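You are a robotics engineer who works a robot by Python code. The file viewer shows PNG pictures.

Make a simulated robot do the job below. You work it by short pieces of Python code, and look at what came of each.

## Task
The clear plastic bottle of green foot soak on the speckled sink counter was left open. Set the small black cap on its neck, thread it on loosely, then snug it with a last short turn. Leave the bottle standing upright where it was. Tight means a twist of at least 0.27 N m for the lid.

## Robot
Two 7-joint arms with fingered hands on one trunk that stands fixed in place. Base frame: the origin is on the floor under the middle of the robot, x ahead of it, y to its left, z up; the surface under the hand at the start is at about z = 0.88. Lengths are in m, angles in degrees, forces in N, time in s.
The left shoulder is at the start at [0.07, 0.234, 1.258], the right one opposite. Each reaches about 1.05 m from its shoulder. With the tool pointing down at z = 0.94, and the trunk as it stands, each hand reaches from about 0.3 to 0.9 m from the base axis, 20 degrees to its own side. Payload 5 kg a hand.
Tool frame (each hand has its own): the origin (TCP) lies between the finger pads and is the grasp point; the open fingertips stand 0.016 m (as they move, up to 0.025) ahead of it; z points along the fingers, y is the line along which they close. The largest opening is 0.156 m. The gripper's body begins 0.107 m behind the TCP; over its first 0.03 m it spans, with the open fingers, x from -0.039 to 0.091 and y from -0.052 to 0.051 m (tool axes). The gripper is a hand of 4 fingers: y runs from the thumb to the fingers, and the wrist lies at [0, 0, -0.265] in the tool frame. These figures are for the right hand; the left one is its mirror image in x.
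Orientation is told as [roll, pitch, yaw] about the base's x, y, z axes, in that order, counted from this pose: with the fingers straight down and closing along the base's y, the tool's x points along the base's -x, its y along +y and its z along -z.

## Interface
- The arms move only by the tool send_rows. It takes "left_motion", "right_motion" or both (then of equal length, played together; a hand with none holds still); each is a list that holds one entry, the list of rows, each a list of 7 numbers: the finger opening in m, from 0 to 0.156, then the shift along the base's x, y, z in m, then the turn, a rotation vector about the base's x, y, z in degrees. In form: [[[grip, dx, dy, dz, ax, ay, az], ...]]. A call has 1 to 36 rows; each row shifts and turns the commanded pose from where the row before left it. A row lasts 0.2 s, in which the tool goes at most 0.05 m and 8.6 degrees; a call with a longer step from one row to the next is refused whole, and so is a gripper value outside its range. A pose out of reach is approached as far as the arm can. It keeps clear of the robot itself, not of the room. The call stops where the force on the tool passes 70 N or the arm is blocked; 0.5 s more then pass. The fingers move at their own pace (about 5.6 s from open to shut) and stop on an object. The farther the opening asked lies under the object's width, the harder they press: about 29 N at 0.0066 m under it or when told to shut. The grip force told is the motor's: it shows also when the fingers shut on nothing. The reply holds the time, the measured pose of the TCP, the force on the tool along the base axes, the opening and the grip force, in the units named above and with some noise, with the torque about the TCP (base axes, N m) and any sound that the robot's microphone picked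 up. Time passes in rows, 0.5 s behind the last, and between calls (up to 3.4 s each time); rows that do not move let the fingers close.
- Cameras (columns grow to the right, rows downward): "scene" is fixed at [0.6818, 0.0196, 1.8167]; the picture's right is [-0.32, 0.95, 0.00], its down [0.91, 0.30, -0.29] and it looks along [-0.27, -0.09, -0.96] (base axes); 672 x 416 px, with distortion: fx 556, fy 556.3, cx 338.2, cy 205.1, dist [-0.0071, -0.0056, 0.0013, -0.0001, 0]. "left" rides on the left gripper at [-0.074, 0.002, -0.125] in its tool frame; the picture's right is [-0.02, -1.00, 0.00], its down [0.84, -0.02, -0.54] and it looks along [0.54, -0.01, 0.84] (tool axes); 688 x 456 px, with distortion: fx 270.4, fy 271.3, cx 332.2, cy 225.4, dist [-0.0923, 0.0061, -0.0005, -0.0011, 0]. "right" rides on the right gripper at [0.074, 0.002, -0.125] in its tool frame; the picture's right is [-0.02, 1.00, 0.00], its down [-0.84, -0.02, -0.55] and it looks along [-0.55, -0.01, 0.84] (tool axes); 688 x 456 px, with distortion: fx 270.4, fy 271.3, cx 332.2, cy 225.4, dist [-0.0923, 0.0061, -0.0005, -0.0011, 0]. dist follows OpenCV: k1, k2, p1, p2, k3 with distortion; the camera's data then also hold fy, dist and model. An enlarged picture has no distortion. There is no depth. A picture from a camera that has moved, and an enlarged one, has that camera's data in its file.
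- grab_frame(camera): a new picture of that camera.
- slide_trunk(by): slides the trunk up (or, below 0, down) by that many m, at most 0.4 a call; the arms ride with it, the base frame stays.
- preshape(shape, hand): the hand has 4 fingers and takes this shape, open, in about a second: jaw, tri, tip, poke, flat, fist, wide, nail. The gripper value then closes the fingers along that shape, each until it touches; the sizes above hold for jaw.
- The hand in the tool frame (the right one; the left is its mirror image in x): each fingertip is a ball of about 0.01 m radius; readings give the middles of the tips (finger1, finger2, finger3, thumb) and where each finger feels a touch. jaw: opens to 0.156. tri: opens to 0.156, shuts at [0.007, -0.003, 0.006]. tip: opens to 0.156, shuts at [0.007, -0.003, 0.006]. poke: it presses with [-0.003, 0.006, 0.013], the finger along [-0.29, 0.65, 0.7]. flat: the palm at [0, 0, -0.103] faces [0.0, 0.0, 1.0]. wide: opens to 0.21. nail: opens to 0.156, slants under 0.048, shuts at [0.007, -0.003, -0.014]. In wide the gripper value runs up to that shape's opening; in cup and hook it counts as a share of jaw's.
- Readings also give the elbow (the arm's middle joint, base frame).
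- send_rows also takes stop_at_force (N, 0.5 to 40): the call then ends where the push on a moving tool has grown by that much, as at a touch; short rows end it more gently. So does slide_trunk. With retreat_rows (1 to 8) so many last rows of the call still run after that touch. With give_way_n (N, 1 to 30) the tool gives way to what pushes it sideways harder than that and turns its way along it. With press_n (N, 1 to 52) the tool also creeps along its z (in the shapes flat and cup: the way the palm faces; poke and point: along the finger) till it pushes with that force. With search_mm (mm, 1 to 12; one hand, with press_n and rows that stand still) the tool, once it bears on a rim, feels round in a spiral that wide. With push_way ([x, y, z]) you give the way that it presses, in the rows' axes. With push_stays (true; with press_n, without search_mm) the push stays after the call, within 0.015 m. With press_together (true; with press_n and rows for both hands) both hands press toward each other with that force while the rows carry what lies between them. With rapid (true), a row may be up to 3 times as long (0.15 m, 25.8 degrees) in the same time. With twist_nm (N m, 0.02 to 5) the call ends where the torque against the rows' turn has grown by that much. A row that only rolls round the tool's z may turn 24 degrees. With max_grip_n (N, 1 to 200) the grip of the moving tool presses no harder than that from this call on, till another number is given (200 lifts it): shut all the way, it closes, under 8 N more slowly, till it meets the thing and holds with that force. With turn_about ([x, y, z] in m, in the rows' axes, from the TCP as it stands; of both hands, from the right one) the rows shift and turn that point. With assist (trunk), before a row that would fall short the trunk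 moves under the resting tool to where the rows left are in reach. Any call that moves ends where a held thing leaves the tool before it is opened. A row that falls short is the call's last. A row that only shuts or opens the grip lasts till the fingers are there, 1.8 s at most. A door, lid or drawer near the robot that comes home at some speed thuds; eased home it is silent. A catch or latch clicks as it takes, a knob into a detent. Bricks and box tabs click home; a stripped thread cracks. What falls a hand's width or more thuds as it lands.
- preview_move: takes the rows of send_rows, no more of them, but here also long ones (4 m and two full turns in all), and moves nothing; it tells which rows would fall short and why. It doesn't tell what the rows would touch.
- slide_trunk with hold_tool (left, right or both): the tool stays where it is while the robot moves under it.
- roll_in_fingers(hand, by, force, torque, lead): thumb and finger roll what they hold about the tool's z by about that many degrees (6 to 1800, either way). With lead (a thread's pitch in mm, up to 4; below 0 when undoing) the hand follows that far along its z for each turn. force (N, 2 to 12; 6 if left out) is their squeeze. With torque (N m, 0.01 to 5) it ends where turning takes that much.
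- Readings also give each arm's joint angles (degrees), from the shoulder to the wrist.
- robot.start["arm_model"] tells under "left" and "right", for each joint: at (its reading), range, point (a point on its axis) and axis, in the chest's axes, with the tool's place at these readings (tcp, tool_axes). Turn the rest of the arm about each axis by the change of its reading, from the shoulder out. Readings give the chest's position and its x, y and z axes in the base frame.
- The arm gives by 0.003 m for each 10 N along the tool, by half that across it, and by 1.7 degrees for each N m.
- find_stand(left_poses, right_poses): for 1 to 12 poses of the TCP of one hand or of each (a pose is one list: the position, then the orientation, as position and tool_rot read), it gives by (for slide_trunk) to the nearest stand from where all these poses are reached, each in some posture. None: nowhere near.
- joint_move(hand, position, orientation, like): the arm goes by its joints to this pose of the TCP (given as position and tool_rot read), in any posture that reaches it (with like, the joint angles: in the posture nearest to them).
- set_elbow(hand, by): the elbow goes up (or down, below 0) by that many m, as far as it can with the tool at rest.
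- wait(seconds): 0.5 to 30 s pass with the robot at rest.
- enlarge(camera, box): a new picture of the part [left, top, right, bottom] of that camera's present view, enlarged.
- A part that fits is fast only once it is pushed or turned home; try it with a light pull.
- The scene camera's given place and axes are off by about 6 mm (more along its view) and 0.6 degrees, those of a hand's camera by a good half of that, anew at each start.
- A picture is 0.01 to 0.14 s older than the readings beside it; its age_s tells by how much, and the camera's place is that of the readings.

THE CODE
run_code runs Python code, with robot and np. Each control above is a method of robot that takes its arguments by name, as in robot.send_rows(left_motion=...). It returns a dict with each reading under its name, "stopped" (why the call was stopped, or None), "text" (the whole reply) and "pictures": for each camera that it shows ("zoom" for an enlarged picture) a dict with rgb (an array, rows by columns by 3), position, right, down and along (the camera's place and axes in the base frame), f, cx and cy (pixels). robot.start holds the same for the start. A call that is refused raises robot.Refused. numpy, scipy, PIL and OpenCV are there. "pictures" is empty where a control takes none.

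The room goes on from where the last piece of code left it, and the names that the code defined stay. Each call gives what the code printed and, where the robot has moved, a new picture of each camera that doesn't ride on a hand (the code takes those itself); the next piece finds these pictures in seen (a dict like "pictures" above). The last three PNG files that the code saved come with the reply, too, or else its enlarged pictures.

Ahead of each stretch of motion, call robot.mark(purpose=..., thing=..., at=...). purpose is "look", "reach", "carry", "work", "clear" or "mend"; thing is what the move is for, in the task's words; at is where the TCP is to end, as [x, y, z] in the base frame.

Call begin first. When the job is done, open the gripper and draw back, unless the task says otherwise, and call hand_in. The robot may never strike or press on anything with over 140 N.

Request:
begin()

```text
The code runs in /workdir/runs/start0.
time: 0.0
left_position: [0.4754, 0.2455, 1.206]
left_tool_rot: [0.0, 0.0, 0.0]
left_contact_force: [0.2, -0.4, 0.2]
left_torque: [0.0, 0.03, 0.02]
left_opening: 0.1561
left_finger_force: 0.1
left_shape: jaw
left_fingertips: [[-0.0224, 0.0884, 0.0061], [0.0219, 0.0879, 0.0061], [0.0219, -0.0875, 0.0062], [-0.0219, -0.0875, 0.0056]]
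left_joint angles: [-8.7, 128.7, 23.2, 111.4, -50.4, 85.8, -59.0]
left_elbow: [0.1335, 0.499, 1.479]
right_position: [0.4767, -0.242, 1.242]
right_tool_rot: [0.1, 0.0, 0.1]
right_contact_force: [0.2, 0.0, 0.7]
right_torque: [-0.04, 0.0, 0.0]
right_opening: 0.1556
right_finger_force: 0.1
right_shape: jaw
right_fingertips: [[0.0217, 0.0864, 0.0059], [-0.0227, 0.0879, 0.006], [-0.0223, -0.0869, 0.0061], [0.022, -0.087, 0.0058]]
right_joint angles: [-4.0, 135.5, 19.2, 108.7, -43.3, 85.8, 116.7]
right_elbow: [0.1174, -0.4706, 1.5117]
trunk travel left (down, up): [-0.643, 0.297]
chest position: [0.0009, 0.0004, 1.2579]
chest axes: [[1.0, 0.0004, -0.0001], [-0.0004, 1.0, 0.0], [0.0001, 0.0, 1.0]]
at 0 s; pictures: scene
```

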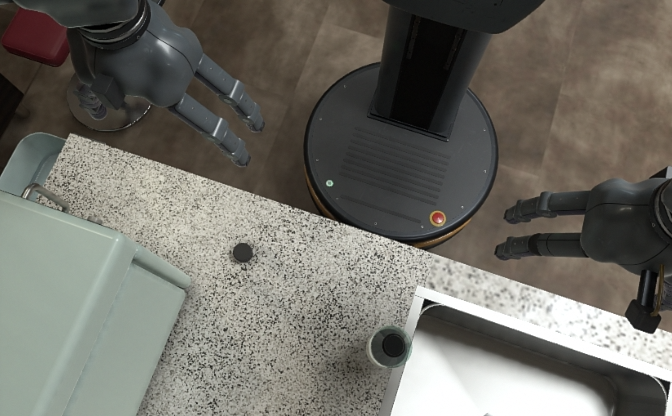

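```python
from PIL import Image
import cv2
print(robot.start.keys())
print(robot.start['arm_model'])
def save(p,name,scale=1):
    im=Image.fromarray(p['rgb'])
    if scale!=1: im=im.resize((im.width*scale,im.height*scale),Image.LANCZOS)
    im.save(name)
def meta(p): return {k:(np.round(v,4).tolist() if not isinstance(v,(str,dict)) else v) for k,v in p.items() if k!='rgb'}
r=robot.grab_frame(camera='left'); L0=r['pictures']['left']; save(L0,'l0.png',2); print(meta(L0))
r=robot.grab_frame(camera='right'); R0=r['pictures']['right']; save(R0,'r0.png',2); print(meta(R0))
r=robot.grab_frame(camera='scene'); S0=r['pictures']['scene']; save(S0,'s0.png',2); print(meta(S0))
```

```text
dict_keys(['stopped', 'text', 'time', 'left_position', 'left_tool_rot', 'left_contact_force', 'left_torque', 'left_opening', 'left_finger_force', 'left_shape', 'left_fingertips', 'left_joint angles', 'left_elbow', 'right_position', 'right_tool_rot', 'right_contact_force', 'right_torque', 'right_opening', 'right_finger_force', 'right_shape', 'right_fingertips', 'right_joint angles', 'right_elbow', 'trunk travel left (down, up)', 'chest position', 'chest axes', 'pictures', 'arm_model'])
{'left': {'at': [-8.66, 128.74, 23.17, 111.42, -50.37, 85.85, -58.95], 'range': [[-66.0, 170.0], [-23.0, 147.0], [-147.0, 147.0], [2.0, 144.0], [-164.0, 164.0], [-115.0, 115.0], [-172.0, 172.0]], 'point': [[0.0699, 0.157, 0.0001], [0.0699, 0.2336, 0.0001], [0.0798, 0.3158, 0.0653], [0.1343, 0.4996, 0.2229], [0.2642, 0.451, 0.234], [0.4749, 0.2451, 0.2133], [0.4749, 0.2451, 0.1583]], 'axis': [[0.0, -1.0, 0.0], [0.9886, 0.0, -0.1505], [-0.0942, -0.78, -0.6187], [0.2811, 0.5753, -0.7681], [-0.8547, 0.514, 0.0723], [0.5154, 0.857, 0.0001], [-0.0001, 0.0, 1.0]], 'slides': [False, False, False, False, False, False, False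], 'tcp': [0.4749, 0.2451, -0.0514], 'tool_axes': [[-1.0, -0.0004, -0.0001], [-0.0004, 1.0, 0.0], [0.0001, 0.0, -1.0]]}, 'right': {'at': [-4.01, 135.47, 19.24, 108.74, -43.28, 85.78, 116.75], 'range': [[-66.0, 170.0], [-23.0, 147.0], [-147.0, 147.0], [2.0, 144.0], [-164.0, 164.0], [-115.0, 115.0], [-172.0, 172.0]], 'point': [[0.0699, -0.157, 0.0001], [0.0699, -0.2336, 0.0001], [0.0751, -0.3075, 0.0751], [0.1188, -0.4723, 0.2554], [0.251, -0.4311, 0.2694], [0.4766, -0.2418, 0.2485], [0.4767, -0.2418, 0.1935]], 'axis': [[0.0, -1.0, 0.0], [-0.9976, 0.0, 0.0699], [0.0498, -0.7013, 0.7112], [-0.2825, 0.6731, 0.6835], [0.8912, 0.4478, -0.0726], [-0.449, 0.8935, -0.0003], [0.001, 0.0002, -1.0]], 'slides': [False, False, False, False, False, False, False], 'tcp': [0.4769, -0.2417, -0.0161], 'tool_axes': [[-1.0, 0.0012, -0.001], [0.0012, 1.0, 0.0002], [0.001, 0.0002, -1.0]]}}
{'position': [0.5485, 0.248, 1.333], 'right': [0.0257, -0.9997, 0.0005], 'down': [-0.8386, -0.0213, 0.5444], 'along': [-0.5443, -0.0145, -0.8388], 'f': 270.4, 'cx': 332.2, 'cy': 225.4, 'fy': 271.3, 'dist': [-0.0923, 0.0061, -0.0005, -0.0011, 0.0], 'model': 'radial', 'age_s': 0.026}
{'position': [0.4046, -0.2391, 1.3666], 'right': [0.0237, 0.9997, -0.0002], 'down': [0.8382, -0.0197, 0.545], 'along': [0.5449, -0.0131, -0.8384], 'f': 270.4, 'cx': 332.2, 'cy': 225.4, 'fy': 271.3, 'dist': [-0.0923, 0.0061, -0.0005, -0.0011, 0.0], 'model': 'radial', 'age_s': 0.026}
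{'position': [0.6818, 0.0196, 1.8167], 'right': [-0.3167, 0.9485, 0.0], 'down': [0.9084, 0.3033, -0.2877], 'along': [-0.2729, -0.0911, -0.9577], 'f': 556.0, 'cx': 338.2, 'cy': 205.1, 'fy': 556.3, 'dist': [-0.0071, -0.0056, 0.0013, -0.0001, 0.0], 'model': 'radial', 'age_s': 0.035}
at 0 s; pictures: l0.png, r0.png, s0.png
```

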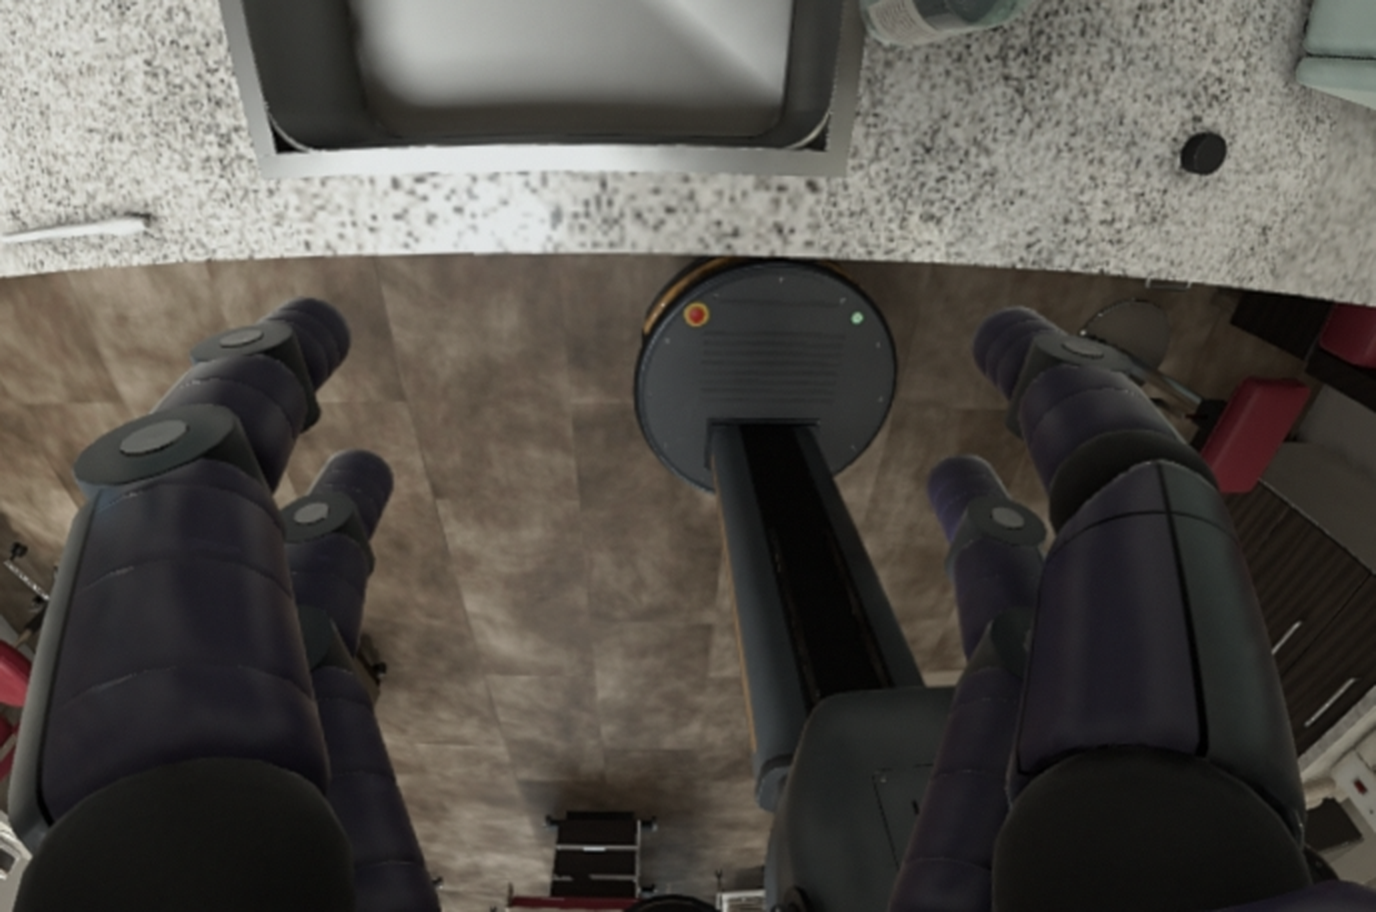

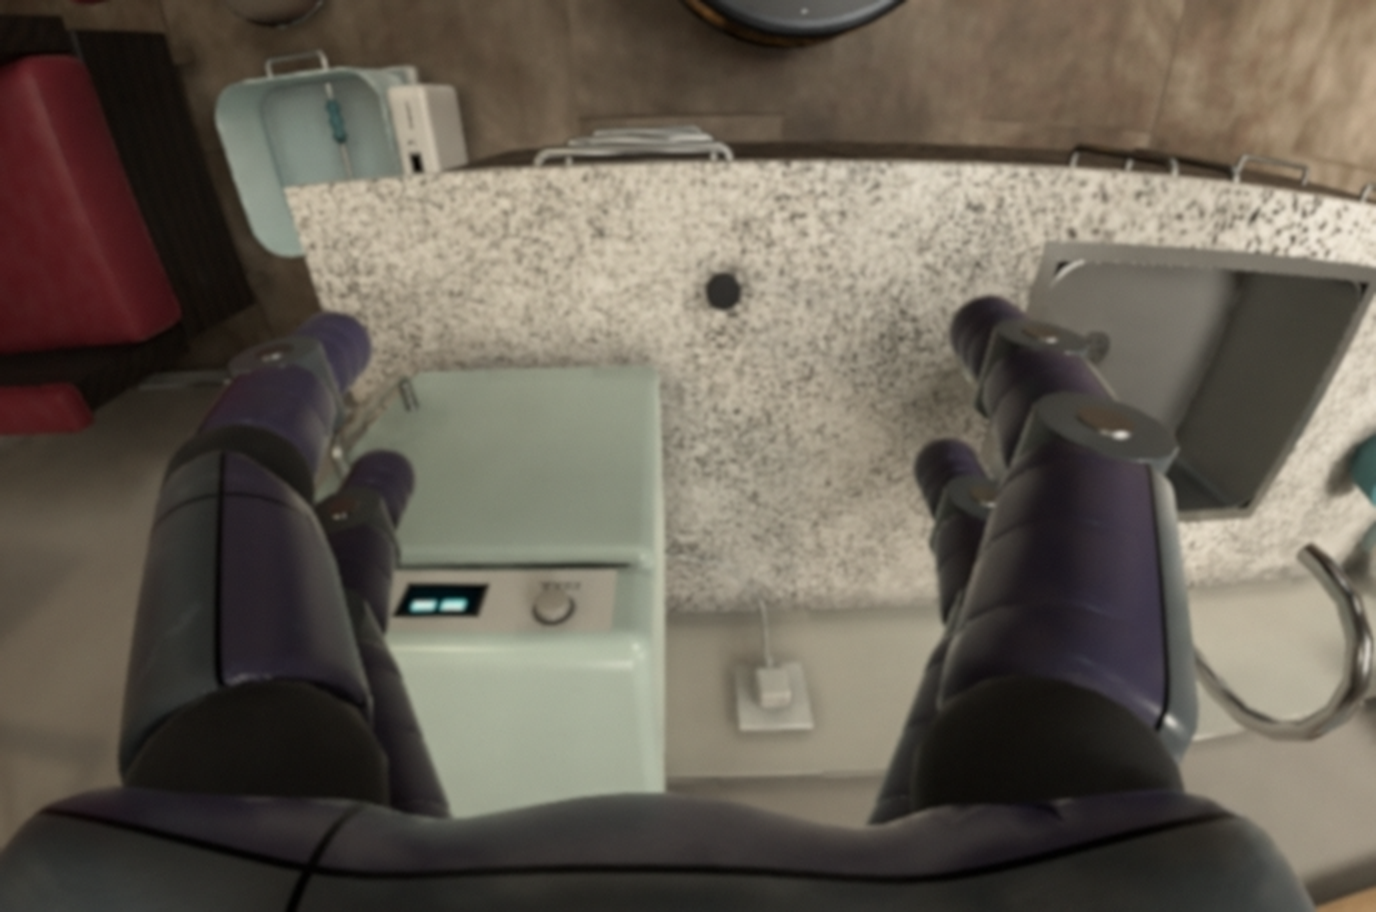

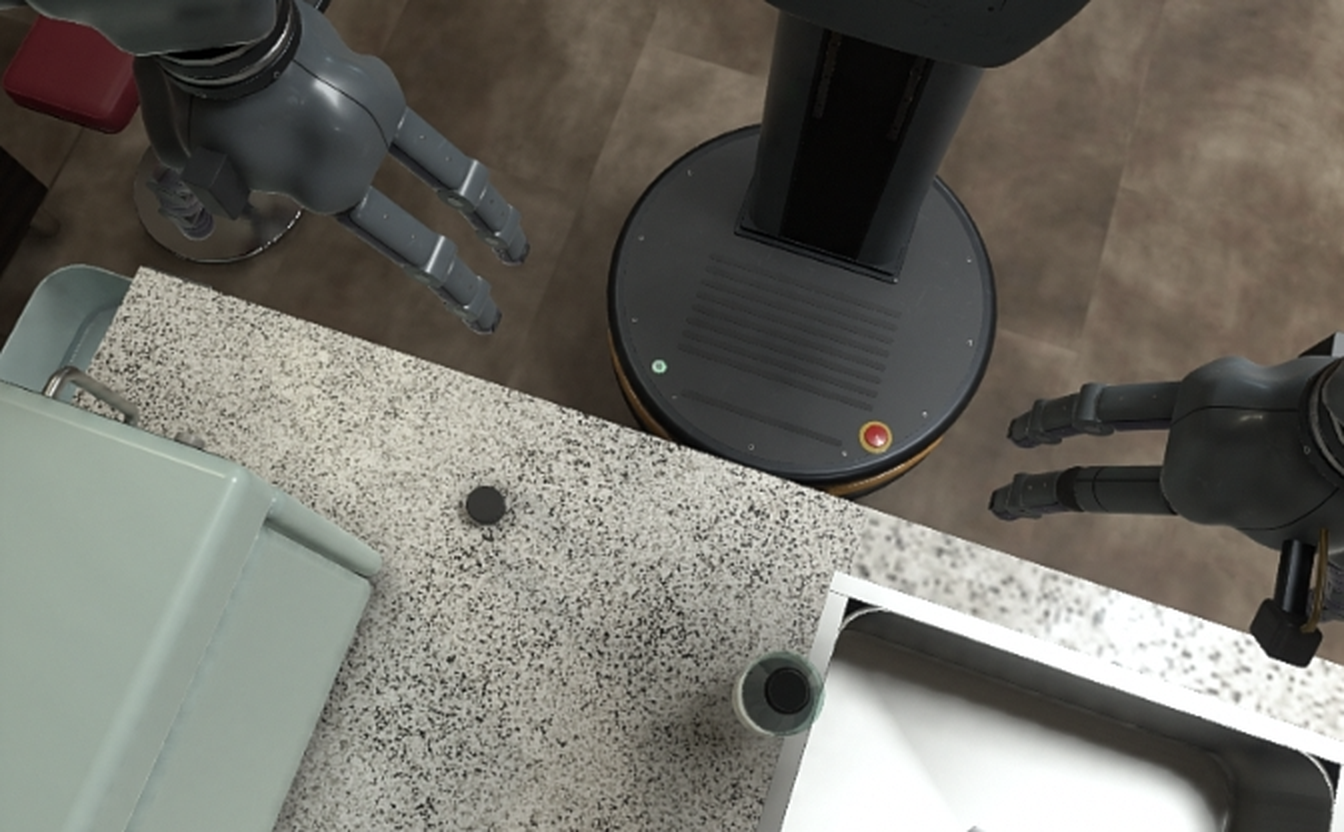

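```python
r=robot.enlarge(camera='scene',box=[348,308,428,388]); Zb=r['pictures']['zoom']; print(meta(Zb),Zb['rgb'].shape); save(Zb,'zb.png')
r=robot.enlarge(camera='scene',box=[208,218,278,288]); Zc=r['pictures']['zoom']; print(meta(Zc),Zc['rgb'].shape); save(Zc,'zc.png')
r=robot.enlarge(camera='left',box=[565,40,640,115]); Zl=r['pictures']['zoom']; print(meta(Zl),Zl['rgb'].shape); save(Zl,'zl.png')
```

```text
{'position': [0.6818, 0.0196, 1.8167], 'right': [-0.3167, 0.9485, 0.0], 'down': [0.9084, 0.3033, -0.2877], 'along': [-0.2729, -0.0911, -0.9577], 'f': 2893.8, 'cx': 76.6, 'cy': -535.2, 'age_s': 0.035} (416, 672, 3)
{'position': [0.6818, 0.0196, 1.8167], 'right': [-0.3167, 0.9485, 0.0], 'down': [0.9084, 0.3033, -0.2877], 'along': [-0.2729, -0.0911, -0.9577], 'f': 3306.2, 'cx': 902.1, 'cy': -76.4, 'age_s': 0.035} (416, 672, 3)
{'position': [0.5485, 0.248, 1.333], 'right': [0.0257, -0.9997, 0.0005], 'down': [-0.8386, -0.0213, 0.5444], 'along': [-0.5443, -0.0145, -0.8388], 'f': 1070.1, 'cx': -948.3, 'cy': 933.6, 'age_s': 0.026} (452, 688, 3)
at 0 s; pictures: zb.png, zc.png, zl.png
```

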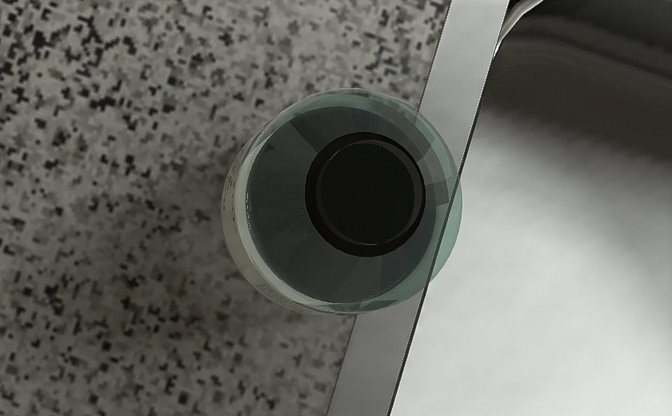

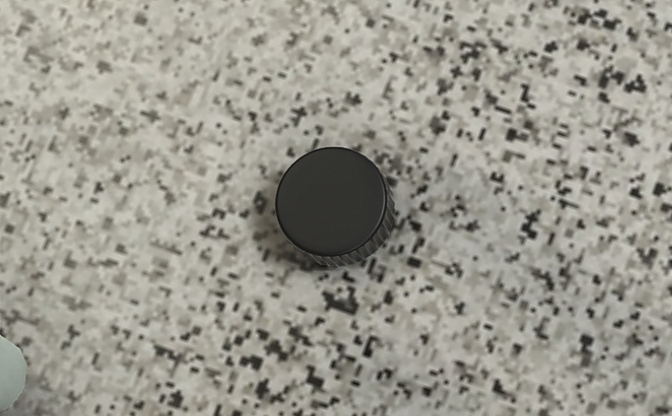

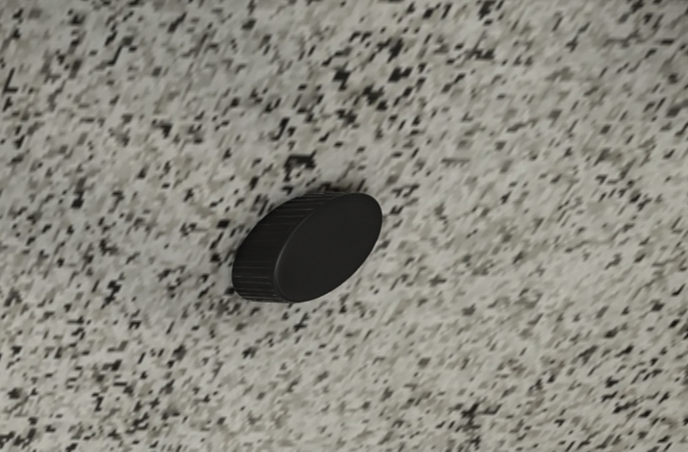

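```python
r=robot.enlarge(camera='right',box=[331,116,391,176]); Zr=r['pictures']['zoom']; print(meta(Zr),Zr['rgb'].shape); save(Zr,'zr.png')
r=robot.enlarge(camera='right',box=[490,140,580,220]); Zrb=r['pictures']['zoom']; print(meta(Zrb),Zrb['rgb'].shape); save(Zrb,'zrb.png')
r=robot.enlarge(camera='left',box=[415,0,535,60]); Zlb=r['pictures']['zoom']; print(meta(Zlb),Zlb['rgb'].shape); save(Zlb,'zlb.png')
```

```text
{'position': [0.4046, -0.2391, 1.3666], 'right': [0.0237, 0.9997, -0.0002], 'down': [0.8382, -0.0197, 0.545], 'along': [0.5449, -0.0131, -0.8384], 'f': 1980.4, 'cx': 128.7, 'cy': 814.0, 'age_s': 0.026} (452, 688, 3)
{'position': [0.4046, -0.2391, 1.3666], 'right': [0.0237, 0.9997, -0.0002], 'down': [0.8382, -0.0197, 0.545], 'along': [0.5449, -0.0131, -0.8384], 'f': 1374.9, 'cx': -773.2, 'cy': 480.1, 'age_s': 0.026} (452, 688, 3)
{'position': [0.5485, 0.248, 1.333], 'right': [0.0257, -0.9997, 0.0005], 'down': [-0.8386, -0.0213, 0.5444], 'along': [-0.5443, -0.0145, -0.8388], 'f': 1245.7, 'cx': -400.7, 'cy': 1224.7, 'age_s': 0.026} (452, 688, 3)
at 0 s; pictures: zr.png, zrb.png, zlb.png
```

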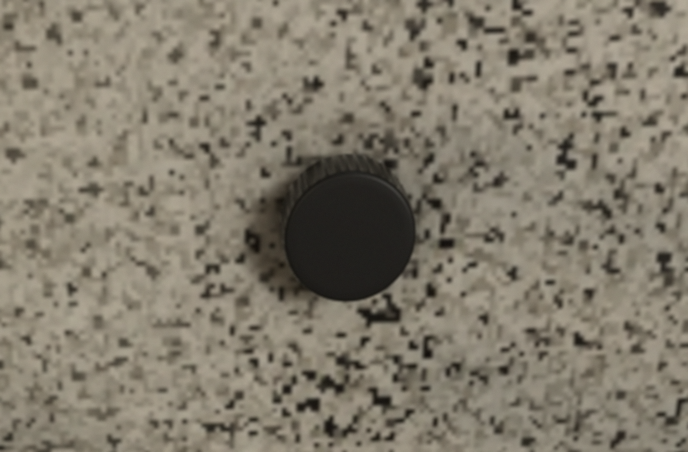

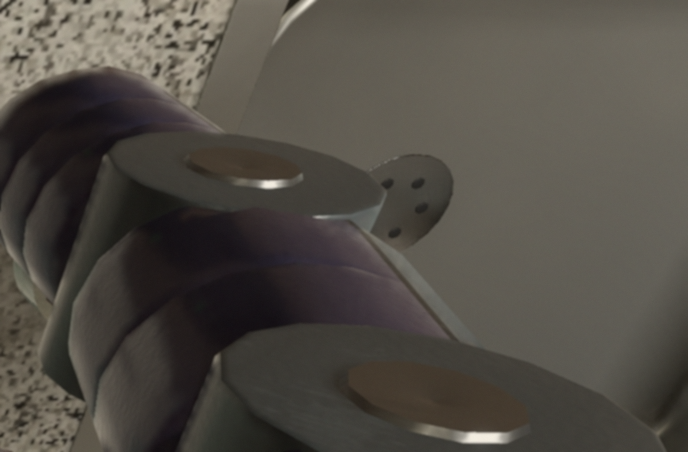

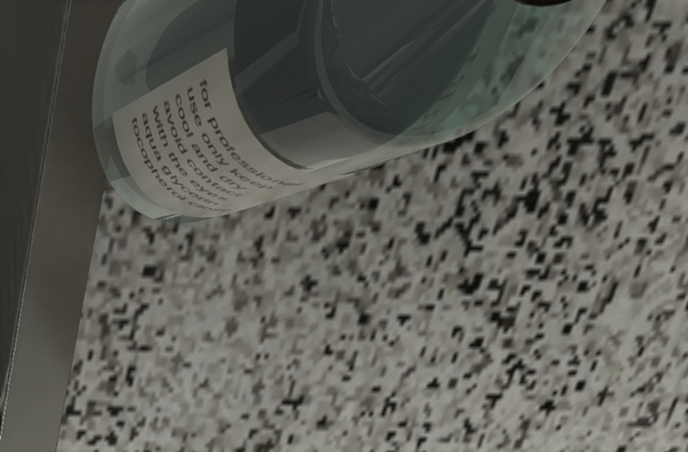

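```python
def ray(p,u,v):
    f=p['f']; fy=p.get('fy',f)
    if 'dist' in p and p['dist'] is not None:
        K=np.array([[f,0,p['cx']],[0,fy,p['cy']],[0,0,1]])
        xy=cv2.undistortPointsIter(np.array([[[u,v]]],float),K,np.array(p['dist'],float),None,None,(3,100,1e-10))[0,0]
    else: xy=((u-p['cx'])/f,(v-p['cy'])/fy)
    d=np.array(p['along'])+xy[0]*np.array(p['right'])+xy[1]*np.array(p['down'])
    return np.array(p['position'],float),d/np.linalg.norm(d)
def proj(p,X):
    X=np.atleast_2d(np.array(X,float))-np.array(p['position'])
    c=np.stack([X@np.array(p['right']),X@np.array(p['down']),X@np.array(p['along'])],1)
    f=p['f']; fy=p.get('fy',f)
    K=np.array([[f,0,p['cx']],[0,fy,p['cy']],[0,0,1]])
    d=np.array(p.get('dist',[0]*5),float)
    return cv2.projectPoints(c,np.zeros(3),np.zeros(3),K,d)[0][:,0]
def onz(p,u,v,z):
    o,d=ray(p,u,v); return o+d*(z-o[2])/d[2]
def tri(rays):
    A=np.zeros((3,3));b=np.zeros(3)
    for o,d in rays:
        M=np.eye(3)-np.outer(d,d);A+=M;b+=M@o
    X=np.linalg.solve(A,b)
    return X,[round(float(np.linalg.norm(np.cross(X-o,d))),4) for o,d in rays]
np.set_printoptions(precision=4,suppress=True)
rs=[ray(Zc,331,202),ray(Zl,329,248),ray(Zr,350,235.5)]
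print(tri(rs),tri(rs[1:]),tri(rs[:2]),tri(rs[::2]))
for z in (0.88,0.9):
    print(z,np.linalg.norm(onz(Zc,276,202,z)-onz(Zc,387,202,z)),np.linalg.norm(onz(Zr,285,235,z)-onz(Zr,415,235,z)))
for z in (0.88,0.95,1.0,1.03,1.06,1.1):
    print(z,onz(Zb,368,192,z),np.linalg.norm(onz(Zb,316,192,z)-onz(Zb,422,192,z)),onz(Zb,352,199,z),np.linalg.norm(onz(Zb,245,199,z)-onz(Zb,463,199,z)),onz(Zb,318,212,z))
```

```text
(array([ 0.5513, -0.1924,  0.8957]), [0.0039, 0.0059, 0.0045]) (array([ 0.5527, -0.1907,  0.8945]), [0.0048, 0.0048]) (array([ 0.5531, -0.1947,  0.8946]), [0.0044, 0.0044]) (array([ 0.5479, -0.1924,  0.8999]), [0.0027, 0.0027])
0.88 0.03202617339669547 0.032012371387030766
0.9 0.0313423648476041 0.030696614240009346
0.88 [0.6122 0.0929 0.88  ] 0.03331125203453776 [0.6159 0.0888 0.88  ] 0.06846178922542652 [0.623  0.0798 0.88  ]
0.95 [0.6174 0.0874 0.95  ] 0.030821887624996096 [0.6208 0.0836 0.95  ] 0.06334560982350504 [0.6274 0.0753 0.95  ]
1.0 [0.6211 0.0835 1.    ] 0.029043770189609235 [0.6243 0.0799 1.    ] 0.0596911959649897 [0.6305 0.0721 1.    ]
1.03 [0.6234 0.0812 1.03  ] 0.02797689972837708 [0.6264 0.0777 1.03  ] 0.05749854764988051 [0.6324 0.0702 1.03  ]
1.06 [0.6256 0.0788 1.06  ] 0.026910029267144985 [0.6285 0.0755 1.06  ] 0.05530589933477129 [0.6343 0.0682 1.06  ]
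1.1 [0.6286 0.0757 1.1   ] 0.025487535318835488 [0.6313 0.0725 1.1   ] 0.05238236824795898 [0.6368 0.0657 1.1   ]
at 0 s; pictures: none, as the robot has not moved
```

```python
r=robot.grab_frame(camera='left'); print(r.keys()); print(r['text'])
def zoom(cam,box): 
    return robot.enlarge(camera=cam,box=[int(b) for b in box])['pictures']['zoom']
def rect(p,x0,x1,y0,y1,res,z=0.88):
    xs=np.arange(x0,x1,res); ys=np.arange(y0,y1,res)
    X,Y=np.meshgrid(xs,ys,indexing='ij')
    P=np.stack([X.ravel(),Y.ravel(),np.full(X.size,z)],1)
    uv=projf(p,P).reshape(len(xs),len(ys),2).astype(np.float32)
    im=cv2.remap(p['rgb'],uv[...,0],uv[...,1],cv2.INTER_CUBIC,borderValue=0)
    h,w=p['rgb'].shape[:2]
    m=(uv[...,0]>1)&(uv[...,0]<w-2)&(uv[...,1]>1)&(uv[...,1]<h-2)
    return im,m
def projf(p,X):
    X=np.atleast_2d(np.array(X,float))-np.array(p['position'])
    z=X@np.array(p['along']); bad=z<1e-3; z=np.where(bad,1,z)
    x=X@np.array(p['right'])/z; y=X@np.array(p['down'])/z
    if 'dist' in p:
        k1,k2,p1,p2,k3=p['dist']; r2=x*x+y*y; s=1+k1*r2+k2*r2*r2
        x,y=x*s+2*p1*x*y+p2*(r2+2*x*x), y*s+p1*(r2+2*y*y)+2*p2*x*y
    uv=np.stack([p['f']*x+p['cx'],p.get('fy',p['f'])*y+p['cy']],1); uv[bad]=-1e4
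    return uv
SZ=[zoom('scene',b) for b in ([70,150,230,250],[180,190,340,290],[280,220,440,320],[180,280,340,380],[270,316,430,416],[130,316,290,416],[420,250,580,350])]
RZ0=[zoom('right',b) for b in ([160,80,330,190],[310,80,480,190],[320,180,490,300],[450,70,620,180])]
LZ0=[zoom('left',b) for b in ([420,20,590,135],[540,30,688,140],[250,60,420,140],[100,60,270,140])]
ims=[]
for ZZ in (SZ,RZ0,LZ0):
    acc=None
    for p in ZZ:
        im,m=rect(p,0.42,0.85,-0.5,0.4,0.001)
        if acc is None: acc=np.zeros_like(im)
        acc[m]=im[m]
    ims.append(acc)
Image.fromarray(np.vstack(ims)).save('rect.png')
```

```text
dict_keys(['stopped', 'text', 'taken', 'pictures'])
taken
at 0 s; pictures: rect.png
```

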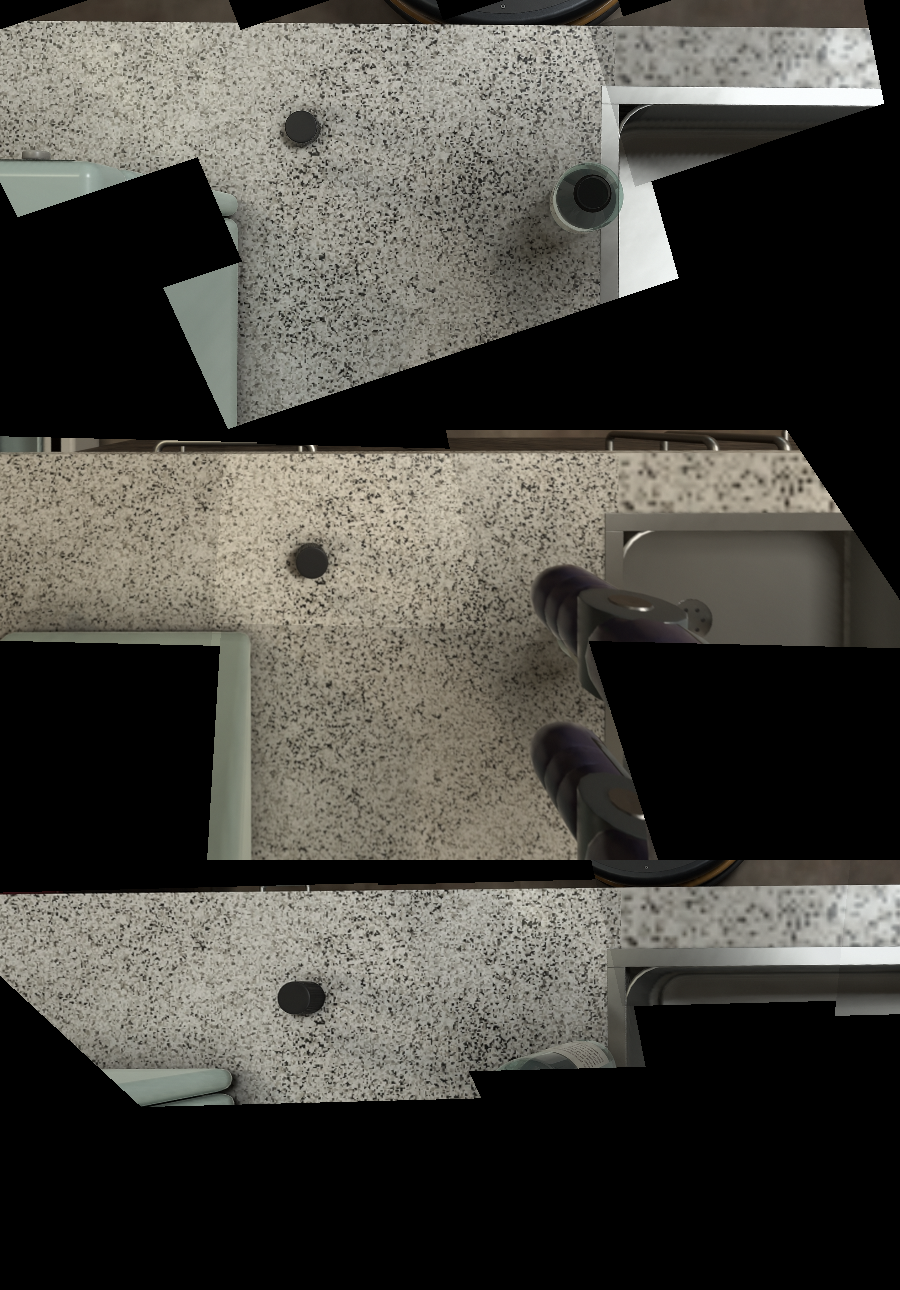

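```python
from scipy.spatial.transform import Rotation as Rot
from scipy.optimize import least_squares
X0,X1,Y0,Y1,RES=0.42,0.86,-0.52,0.42,0.0005
def mosaic(ZZ):
    acc=None
    for p in ZZ:
        im,m=rect(p,X0,X1,Y0,Y1,RES)
        g=cv2.cvtColor(im,cv2.COLOR_RGB2GRAY).astype(np.float32); mf=m.astype(np.float32)
        lo=cv2.GaussianBlur(g*mf,(0,0),12)/(cv2.GaussianBlur(mf,(0,0),12)+1e-6)
        g=cv2.GaussianBlur((g-lo)/(lo+5)*mf,(0,0),1.2)
        m=cv2.erode(m.astype(np.uint8),np.ones((5,5),np.uint8))>0
        if acc is None: acc=np.zeros_like(g); M=np.zeros_like(m)
        acc[m]=g[m]; M|=m
    return acc,M
REF,REFM=mosaic(SZ)
def match(ZZ,h=30,s=40,step=40,thr=0.6):
    im,M=mosaic(ZZ); out=[]
    for i in range(h+s,im.shape[0]-h-s,step):
        for j in range(h+s,im.shape[1]-h-s,step):
            x,y=X0+i*RES,Y0+j*RES
            if x<0.46 or (y>0.085 and x>0.49) or (y<-0.245 and x>0.555): continue
            if np.hypot(x-0.55,y+0.198)<0.04 or np.hypot(x-0.62,y-0.085)<0.055: continue
            if not REFM[i-h:i+h+1,j-h:j+h+1].all() or not M[i-h:i+h+1,j-h:j+h+1].all(): continue
            c=cv2.matchTemplate(im[i-h-s:i+h+s+1,j-h-s:j+h+s+1],REF[i-h:i+h+1,j-h:j+h+1],cv2.TM_CCOEFF_NORMED)
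            a,b=np.unravel_index(np.argmax(c),c.shape)
            if c[a,b]<thr or min(a,b)==0 or max(a,b)==2*s: continue
            da=0.5*(c[a-1,b]-c[a+1,b])/(c[a-1,b]-2*c[a,b]+c[a+1,b]); db=0.5*(c[a,b-1]-c[a,b+1])/(c[a,b-1]-2*c[a,b]+c[a,b+1])
            out.append([x,y,x+(a+da-s)*RES,y+(b+db-s)*RES,c[a,b]])
    return np.array(out)
def camR(p):
    R=np.stack([p['right'],p['down'],p['along']],1).astype(float); return R
def corr(p,e):
    q=dict(p); R=camR(p); R2=R@Rot.from_rotvec(e[3:]).as_matrix()
    q['position']=np.array(p['position'])+R@e[:3]; q['right'],q['down'],q['along']=R2.T; return q
def remap_pts(p,e,xy,z):
    R=camR(p); d=np.c_[xy,np.full(len(xy),0.88)]-np.array(p['position'])
    q=corr(p,e); d=d@np.linalg.inv(R).T@camR(q).T; o=q['position']
    return (o+d*((z-o[2])/d[:,2])[:,None])[:,:2]
views=[dict(cam='right',p=RZ0[0],m=match(RZ0)),dict(cam='left',p=LZ0[0],m=match(LZ0))]
print([len(v['m']) for v in views])
IDX={'scene':0,'left':6,'right':12}
def solve(zprior=(0.88,0.005),extra=None):
    n=19+6*len(views)
    sig=np.r_[[.004,.004,.007],[np.radians(.4)]*3,([.0025]*3+[np.radians(.25)]*3)*2,zprior[1],([.0004]*3+[np.radians(.05)]*3)*len(views)]
    def f(x):
        x=x*sig; z=zprior[0]+x[18]; res=[]
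        for k,v in enumerate(views):
            e=x[IDX[v['cam']]:IDX[v['cam']]+6]+x[19+6*k:25+6*k]
            d=(remap_pts(S0,x[:6],v['m'][:,:2],z)-remap_pts(v['p'],e,v['m'][:,2:4],z)).ravel()/0.0003
            res.append(d/(1+(d/2)**2)**0.25)
        if extra: res.append(extra(x))
        return np.r_[np.concatenate(res),x/sig]
    s=least_squares(f,np.zeros(n)); x=s.x*sig
    C=np.linalg.inv(s.jac.T@s.jac); sd=np.sqrt(np.diag(C))*sig
    for c,i in IDX.items(): print(c,x[i:i+3]*1e3,np.degrees(x[i+3:i+6]),'sd',sd[i:i+3]*1e3,np.degrees(sd[i+3:i+6]))
    print('z',zprior[0]+x[18],sd[18],'rms mm',np.sqrt(np.mean(s.fun[:-n]**2))*0.3)
    for k,v in enumerate(views):
        v['e']=x[IDX[v['cam']]:IDX[v['cam']]+6]+x[19+6*k:25+6*k]; print(k,v['cam'],x[19+6*k:22+6*k]*1e3,np.degrees(x[22+6*k:25+6*k]))
    return {c:x[i:i+6] for c,i in IDX.items()},zprior[0]+x[18]
E,ZT=solve()
rs=[ray(corr(Zc,E['scene']),331,202),ray(corr(Zl,views[1]['e']),329,248),ray(corr(Zr,views[0]['e']),350,235.5)]
print(tri(rs))
```

```text
[286, 192]
scene [-1.7288 -1.397  -1.3296] [-0.332   0.2985 -0.6436] sd [1.795  1.7953 3.2906] [0.0551 0.063  0.1454]
left [-0.493  -1.9228  5.5984] [0.046  0.195  0.5384] sd [2.0963 1.7382 1.7129] [0.0587 0.0945 0.1321]
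right [ 0.3763  3.9993 -3.0807] [-0.3213  0.0001 -0.0378] sd [2.0996 1.7795 1.7233] [0.0523 0.0962 0.1315]
z 0.8826440369195102 0.0028962324513194487 rms mm 0.0519346071053342
0 right [ 0.0096  0.1024 -0.0789] [-0.0129  0.     -0.0015]
1 left [-0.0126 -0.0492  0.1433] [0.0018 0.0078 0.0215]
(array([ 0.5533, -0.1893,  0.8986]), [0.0005, 0.0004, 0.0005])
at 0 s; pictures: none, as the robot has not moved
```

```python
def gam(p,name,g=0.55,scale=2,circles=(),e=None,pts=()):
    im=(255*(p['rgb']/255.)**g).astype(np.uint8)
    im=cv2.resize(im,None,fx=scale,fy=scale,interpolation=cv2.INTER_CUBIC)
    q=corr(p,e) if e is not None else p
    t=np.linspace(0,2*np.pi,90)
    for (x,y,z,r) in circles:
        uv=(projf(q,np.c_[x+r*np.cos(t),y+r*np.sin(t),z+0*t])+0.5)*scale-0.5
        for u,v in uv: 
            if abs(u)<1e4 and abs(v)<1e4: cv2.circle(im,(int(round(u)),int(round(v))),1,(255,40,40),-1)
    for P in pts:
        u,v=(projf(q,P)[0]+0.5)*scale-0.5
        if abs(u)<1e4 and abs(v)<1e4: cv2.circle(im,(int(round(u)),int(round(v))),2,(40,255,40),-1)
    Image.fromarray(im).save(name)
gam(Zb,'a.png'); gam(Zlb,'b.png')
q=corr(Zb,E['scene'])
for z in (0.8826,0.95,1.0,1.02,1.04,1.06):
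    print(z,onz(q,369,192,z),onz(q,352,199,z),onz(q,318,217,z))
ql=corr(Zlb,views[1]['e'])
for uv in ((170,221),(300,185),(440,145)):
    o,d=ray(ql,*uv); n=np.array([-d[1],d[0]]);n/=np.linalg.norm(n); print(n, [(np.array(c)-o[:2])@n for c in ([0.627,0.08],)])
print(onz(ql,93,120,ZT),onz(ql,105,175,ZT),onz(ql,150,218,ZT),onz(ql,122,5,ZT))
print(tri([ray(ql,545,6),ray(q,384,134)]))
```

```text
0.8826 [0.6138 0.0996 0.8826] [0.6176 0.0952 0.8826] [0.6262 0.0868 0.8826]
0.95 [0.6186 0.0937 0.95  ] [0.6222 0.0896 0.95  ] [0.6302 0.0818 0.95  ]
1.0 [0.6223 0.0894 1.    ] [0.6256 0.0855 1.    ] [0.6332 0.0781 1.    ]
1.02 [0.6237 0.0876 1.02  ] [0.6269 0.0838 1.02  ] [0.6343 0.0766 1.02  ]
1.04 [0.6252 0.0858 1.04  ] [0.6283 0.0822 1.04  ] [0.6355 0.0752 1.04  ]
1.06 [0.6266 0.0841 1.06  ] [0.6297 0.0805 1.06  ] [0.6367 0.0737 1.06  ]
[0.9569 0.2903] [np.float64(0.02763178889259728)]
[0.9594 0.2822] [np.float64(0.029194481425384312)]
[0.9608 0.2773] [np.float64(0.030141444478435114)]
[0.6173 0.1122 0.8826] [0.606  0.1062 0.8826] [0.597  0.0913 0.8826] [0.6401 0.11   0.8826]
(array([0.6093, 0.0854, 1.0365]), [0.0001, 0.0001])
at 0 s; pictures: a.png, b.png
```

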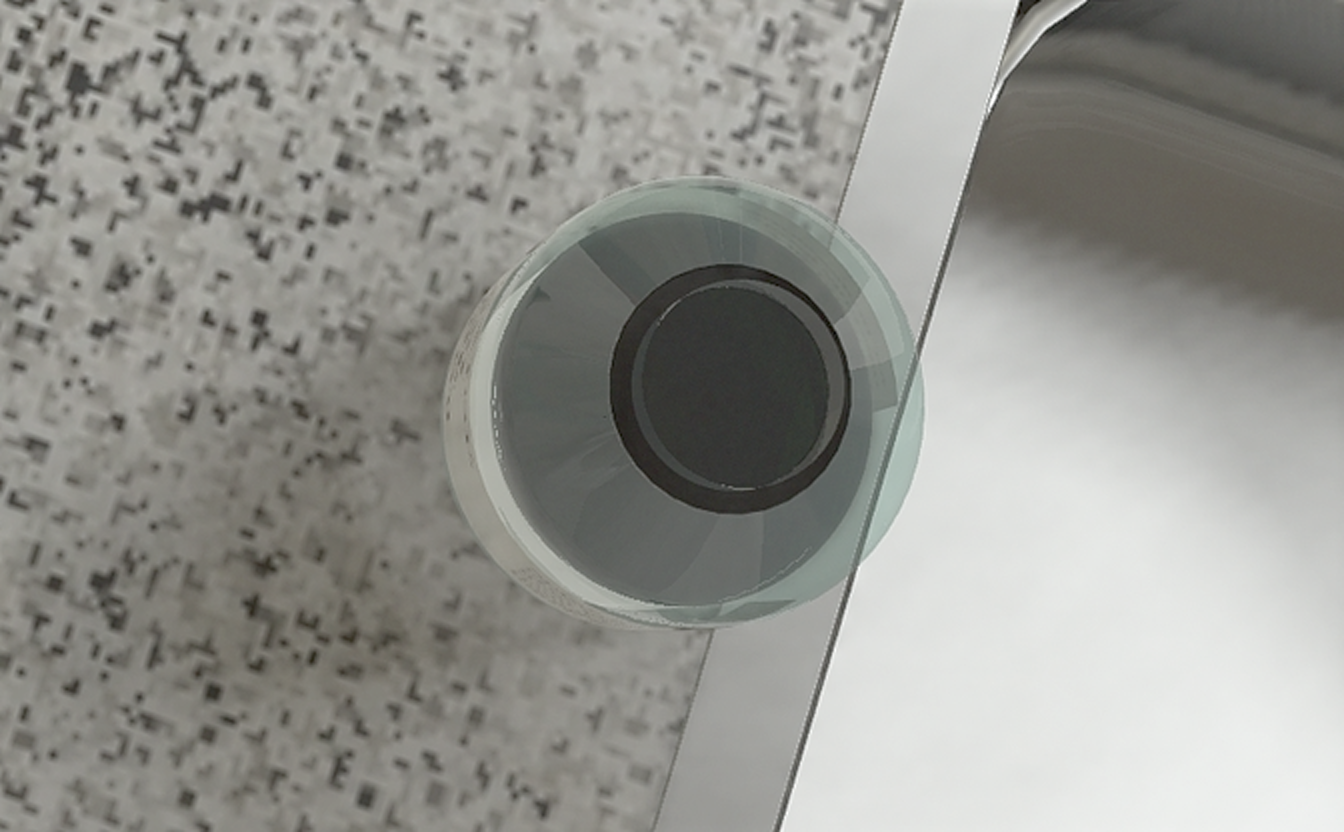

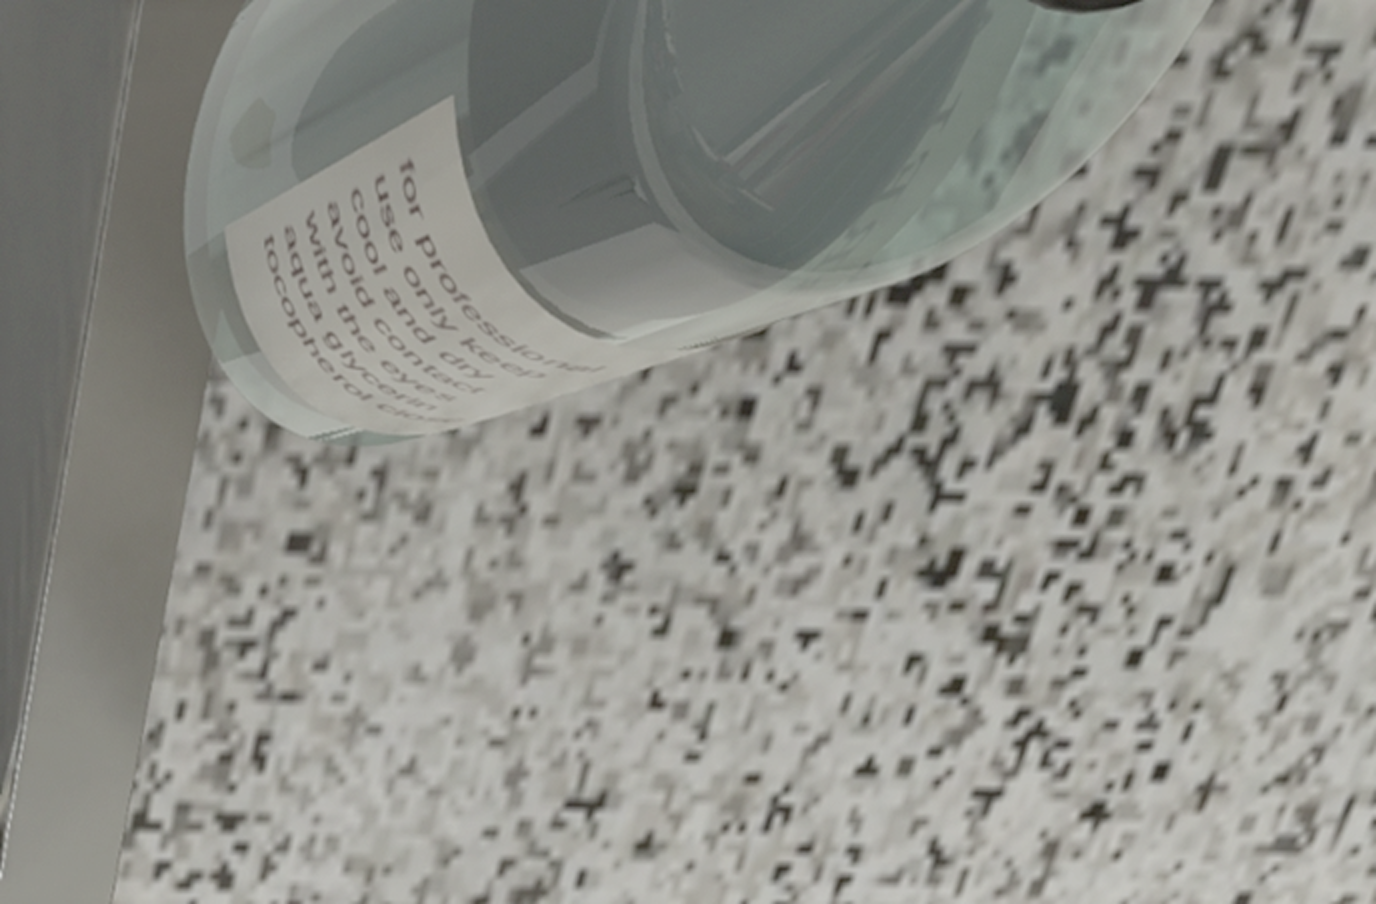

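```python
R0m=Rot.from_matrix(np.diag([-1.,1,-1]))
def rpy(a): return Rot.from_euler('xyz',a,degrees=True)
def toolR(st,h): return (rpy(st[h+'_tool_rot'])*R0m).as_matrix()
def ss(t): t=np.clip(t,0,1); return t*t*(3-2*t)
def mkrows(P,Rs,G):
    return [[float(G[i])]+(P[i+1]-P[i]).tolist()+(Rs[i+1]*Rs[i].inv()).as_rotvec(degrees=True).tolist() for i in range(len(P)-1)]
def slerp(a,b,s):
    d=(b*a.inv()).as_rotvec(); return [Rot.from_rotvec(d*k)*a for k in s]
st=robot.start
CAP=np.array([0.5533,-0.1893,0.8986]); BOT=np.array([0.626,0.0845])
n=24; t=np.linspace(0,1,n+1)
PSI=-40; TAU=5
RL=rpy([0,-(90-TAU),PSI]); aL=(RL*R0m).as_matrix()[:,2]
preL=np.r_[BOT,0.975]-0.085*aL
p0=np.array(st['left_position']); PL=p0+np.outer(ss(t),preL-p0)
RsL=slerp(rpy(st['left_tool_rot']),RL,ss(t/0.9))
rowsL=mkrows(PL,RsL,np.linspace(0.152,0.11,n))
preR=np.array([0.551,-0.181,0.97]); p0=np.array(st['right_position'])
PR=p0+np.c_[ss((t-0.3)/0.7),ss(t/0.7),ss(t)]*(preR-p0)
RsR=slerp(rpy(st['right_tool_rot']),rpy([0,0,90]),ss(t/0.7))
rowsR=mkrows(PR,RsR,[0.055]*n)
print(preL,aL,max(np.linalg.norm(r[4:]) for r in rowsL+rowsR))
# clearance of right hand's hull to the green machine
pts=np.array([[sx*0.042,sy*0.097,z] for sx in(-1,0,1) for sy in(-1,-.7,1) for z in(0.016,-0.06)]+[[0.091,sy*0.025,-0.12] for sy in(-1,1)])
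cl=[]
for P,R in zip(PR,RsR):
    W=P+(R*R0m).apply(pts); cl.append(np.min(np.linalg.norm(np.c_[np.maximum(0.617-W[:,0],0),np.maximum(W[:,1]+0.252,0),np.maximum(W[:,2]-1.2,0)],axis=1)))
print(np.array(cl))
r=robot.preview_move(left_motion=[rowsL],right_motion=[rowsR]); print(r)
```

```text
[0.5611 0.1389 0.9824] [ 0.7631 -0.6403 -0.0872] 8.016172170331144
[0.1015 0.0996 0.0945 0.0869 0.0778 0.0687 0.0597 0.0513 0.0438 0.0391
 0.0447 0.0446 0.0442 0.0335 0.0259 0.0254 0.0279 0.029  0.029  0.029
 0.029  0.029  0.029  0.029  0.029 ]
{'stopped': None, 'text': 'every row is in reach\nleft fingertips at the last pose, as now bent (base frame): [[0.623, 0.201, 1.004], [0.621, 0.203, 0.96], [0.507, 0.068, 0.96], [0.51, 0.066, 1.004]]\nright fingertips at the last pose, as now bent (base frame): [[0.464, -0.203, 0.963], [0.464, -0.159, 0.963], [0.638, -0.159, 0.964], [0.638, -0.203, 0.964]]', 'every row is in reach': '', 'left fingertips at the last pose, as now bent (base frame)': [[0.623, 0.201, 1.004], [0.621, 0.203, 0.96], [0.507, 0.068, 0.96], [0.51, 0.066, 1.004]], 'right fingertips at the last pose, as now bent (base frame)': [[0.464, -0.203, 0.963], [0.464, -0.159, 0.963], [0.638, -0.159, 0.964], [0.638, -0.203, 0.964]], 'pictures': {}}
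at 0 s; pictures: scene
```

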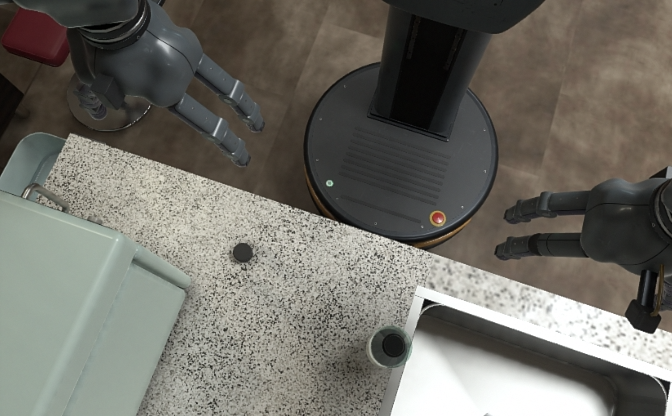

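```python
robot.mark(purpose='reach',thing='small black cap (right hand) and bottle of foot soak (left hand)',at=preR.tolist())
st=robot.preshape(shape='tip',hand='right'); print(st['text'])
st=robot.send_rows(left_motion=[rowsL],right_motion=[rowsR]); print(st['text']); print(st['pictures'].keys())
st1=st
L1=robot.grab_frame(camera='left')['pictures']['left']; R1=robot.grab_frame(camera='right')['pictures']['right']
gam(L1,'a.png',0.8,2,[(*BOT,ZT,0.03),(*BOT,1.01,0.03),(*BOT,1.05,0.014)],E['left'])
gam(R1,'b.png',0.8,2,[(*CAP,0.0155)],E['right'])
```

```text
time: 0.9
left_position: [0.4755, 0.2453, 1.206]
left_tool_rot: [0.0, 0.0, 0.0]
left_contact_force: [-0.6, 0.3, -0.2]
left_torque: [0.0, 0.01, -0.01]
left_opening: 0.1561
left_finger_force: 0.0
left_shape: jaw
left_fingertips: [[-0.0224, 0.0884, 0.0061], [0.0219, 0.0879, 0.0061], [0.0219, -0.0875, 0.0062], [-0.0219, -0.0875, 0.0056]]
left_joint angles: [-8.7, 128.7, 23.2, 111.4, -50.4, 85.8, -58.9]
left_elbow: [0.1375, 0.4993, 1.4815]
right_position: [0.4766, -0.2423, 1.242]
right_tool_rot: [0.1, 0.0, 0.0]
right_contact_force: [0.4, -0.4, -0.8]
right_torque: [0.01, 0.04, 0.0]
right_opening: 0.1556
right_finger_force: 0.0
right_shape: tip
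right_fingertips: [[0.0217, 0.0864, 0.0059], [-0.0227, 0.0879, 0.006], [-0.0223, -0.0869, 0.0061], [0.022, -0.087, 0.0058]]
right_joint angles: [-4.0, 135.5, 19.2, 108.7, -43.3, 85.8, 116.7]
right_elbow: [0.1174, -0.4706, 1.5117]
trunk travel left (down, up): [-0.643, 0.297]
chest position: [0.001, 0.0004, 1.2579]
chest axes: [[1.0, -0.0001, -0.0001], [0.0001, 1.0, 0.0], [0.0001, 0.0, 1.0]]
time: 7.0
left_position: [0.5463, 0.1549, 1.0169]
left_tool_rot: [-9.7, -79.5, -28.6]
left_contact_force: [-0.1, 0.3, -0.4]
left_torque: [-0.01, -0.01, 0.0]
left_opening: 0.1182
left_finger_force: 0.0
left_shape: jaw
left_fingertips: [[-0.0219, 0.0689, 0.006], [0.0222, 0.0682, 0.0063], [0.0219, -0.0695, 0.0065], [-0.0215, -0.0696, 0.0058]]
left_joint angles: [124.0, 102.8, -145.7, 136.8, -165.0, 1.4, -34.4]
left_elbow: [0.0352, 0.5781, 1.2006]
left hand out of reach, approached as far as the arm can: row 19 (row 19: joint 3, 5 at its end (1 is at the shoulder); short by 0.01 m and 2.0 degrees)
right_position: [0.5357, -0.1809, 0.9984]
right_tool_rot: [0.0, 0.0, 89.8]
right_contact_force: [0.4, 0.4, 0.4]
right_torque: [0.0, -0.03, -0.03]
right_opening: 0.0547
right_finger_force: 0.1
right_shape: tip
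right_fingertips: [[0.0218, 0.037, 0.0061], [-0.0229, 0.0375, 0.0062], [-0.0221, -0.0373, 0.006], [0.022, -0.037, 0.0059]]
right_joint angles: [-41.7, 136.5, 32.3, 108.4, -61.8, 63.6, 40.9]
right_elbow: [0.2666, -0.4639, 1.437]
left joints allow a turn about the tool's z of: [130.0, -210.0]
right joints allow a turn about the tool's z of: [130.0, -220.0]
trunk travel left (down, up): [-0.643, 0.297]
chest position: [-0.0006, 0.0003, 1.2561]
chest axes: [[1.0, -0.0001, 0.0003], [0.0001, 1.0, 0.0001], [-0.0003, -0.0001, 1.0]]
dict_keys([])
at 7 s; pictures: scene, a.png, b.png
```

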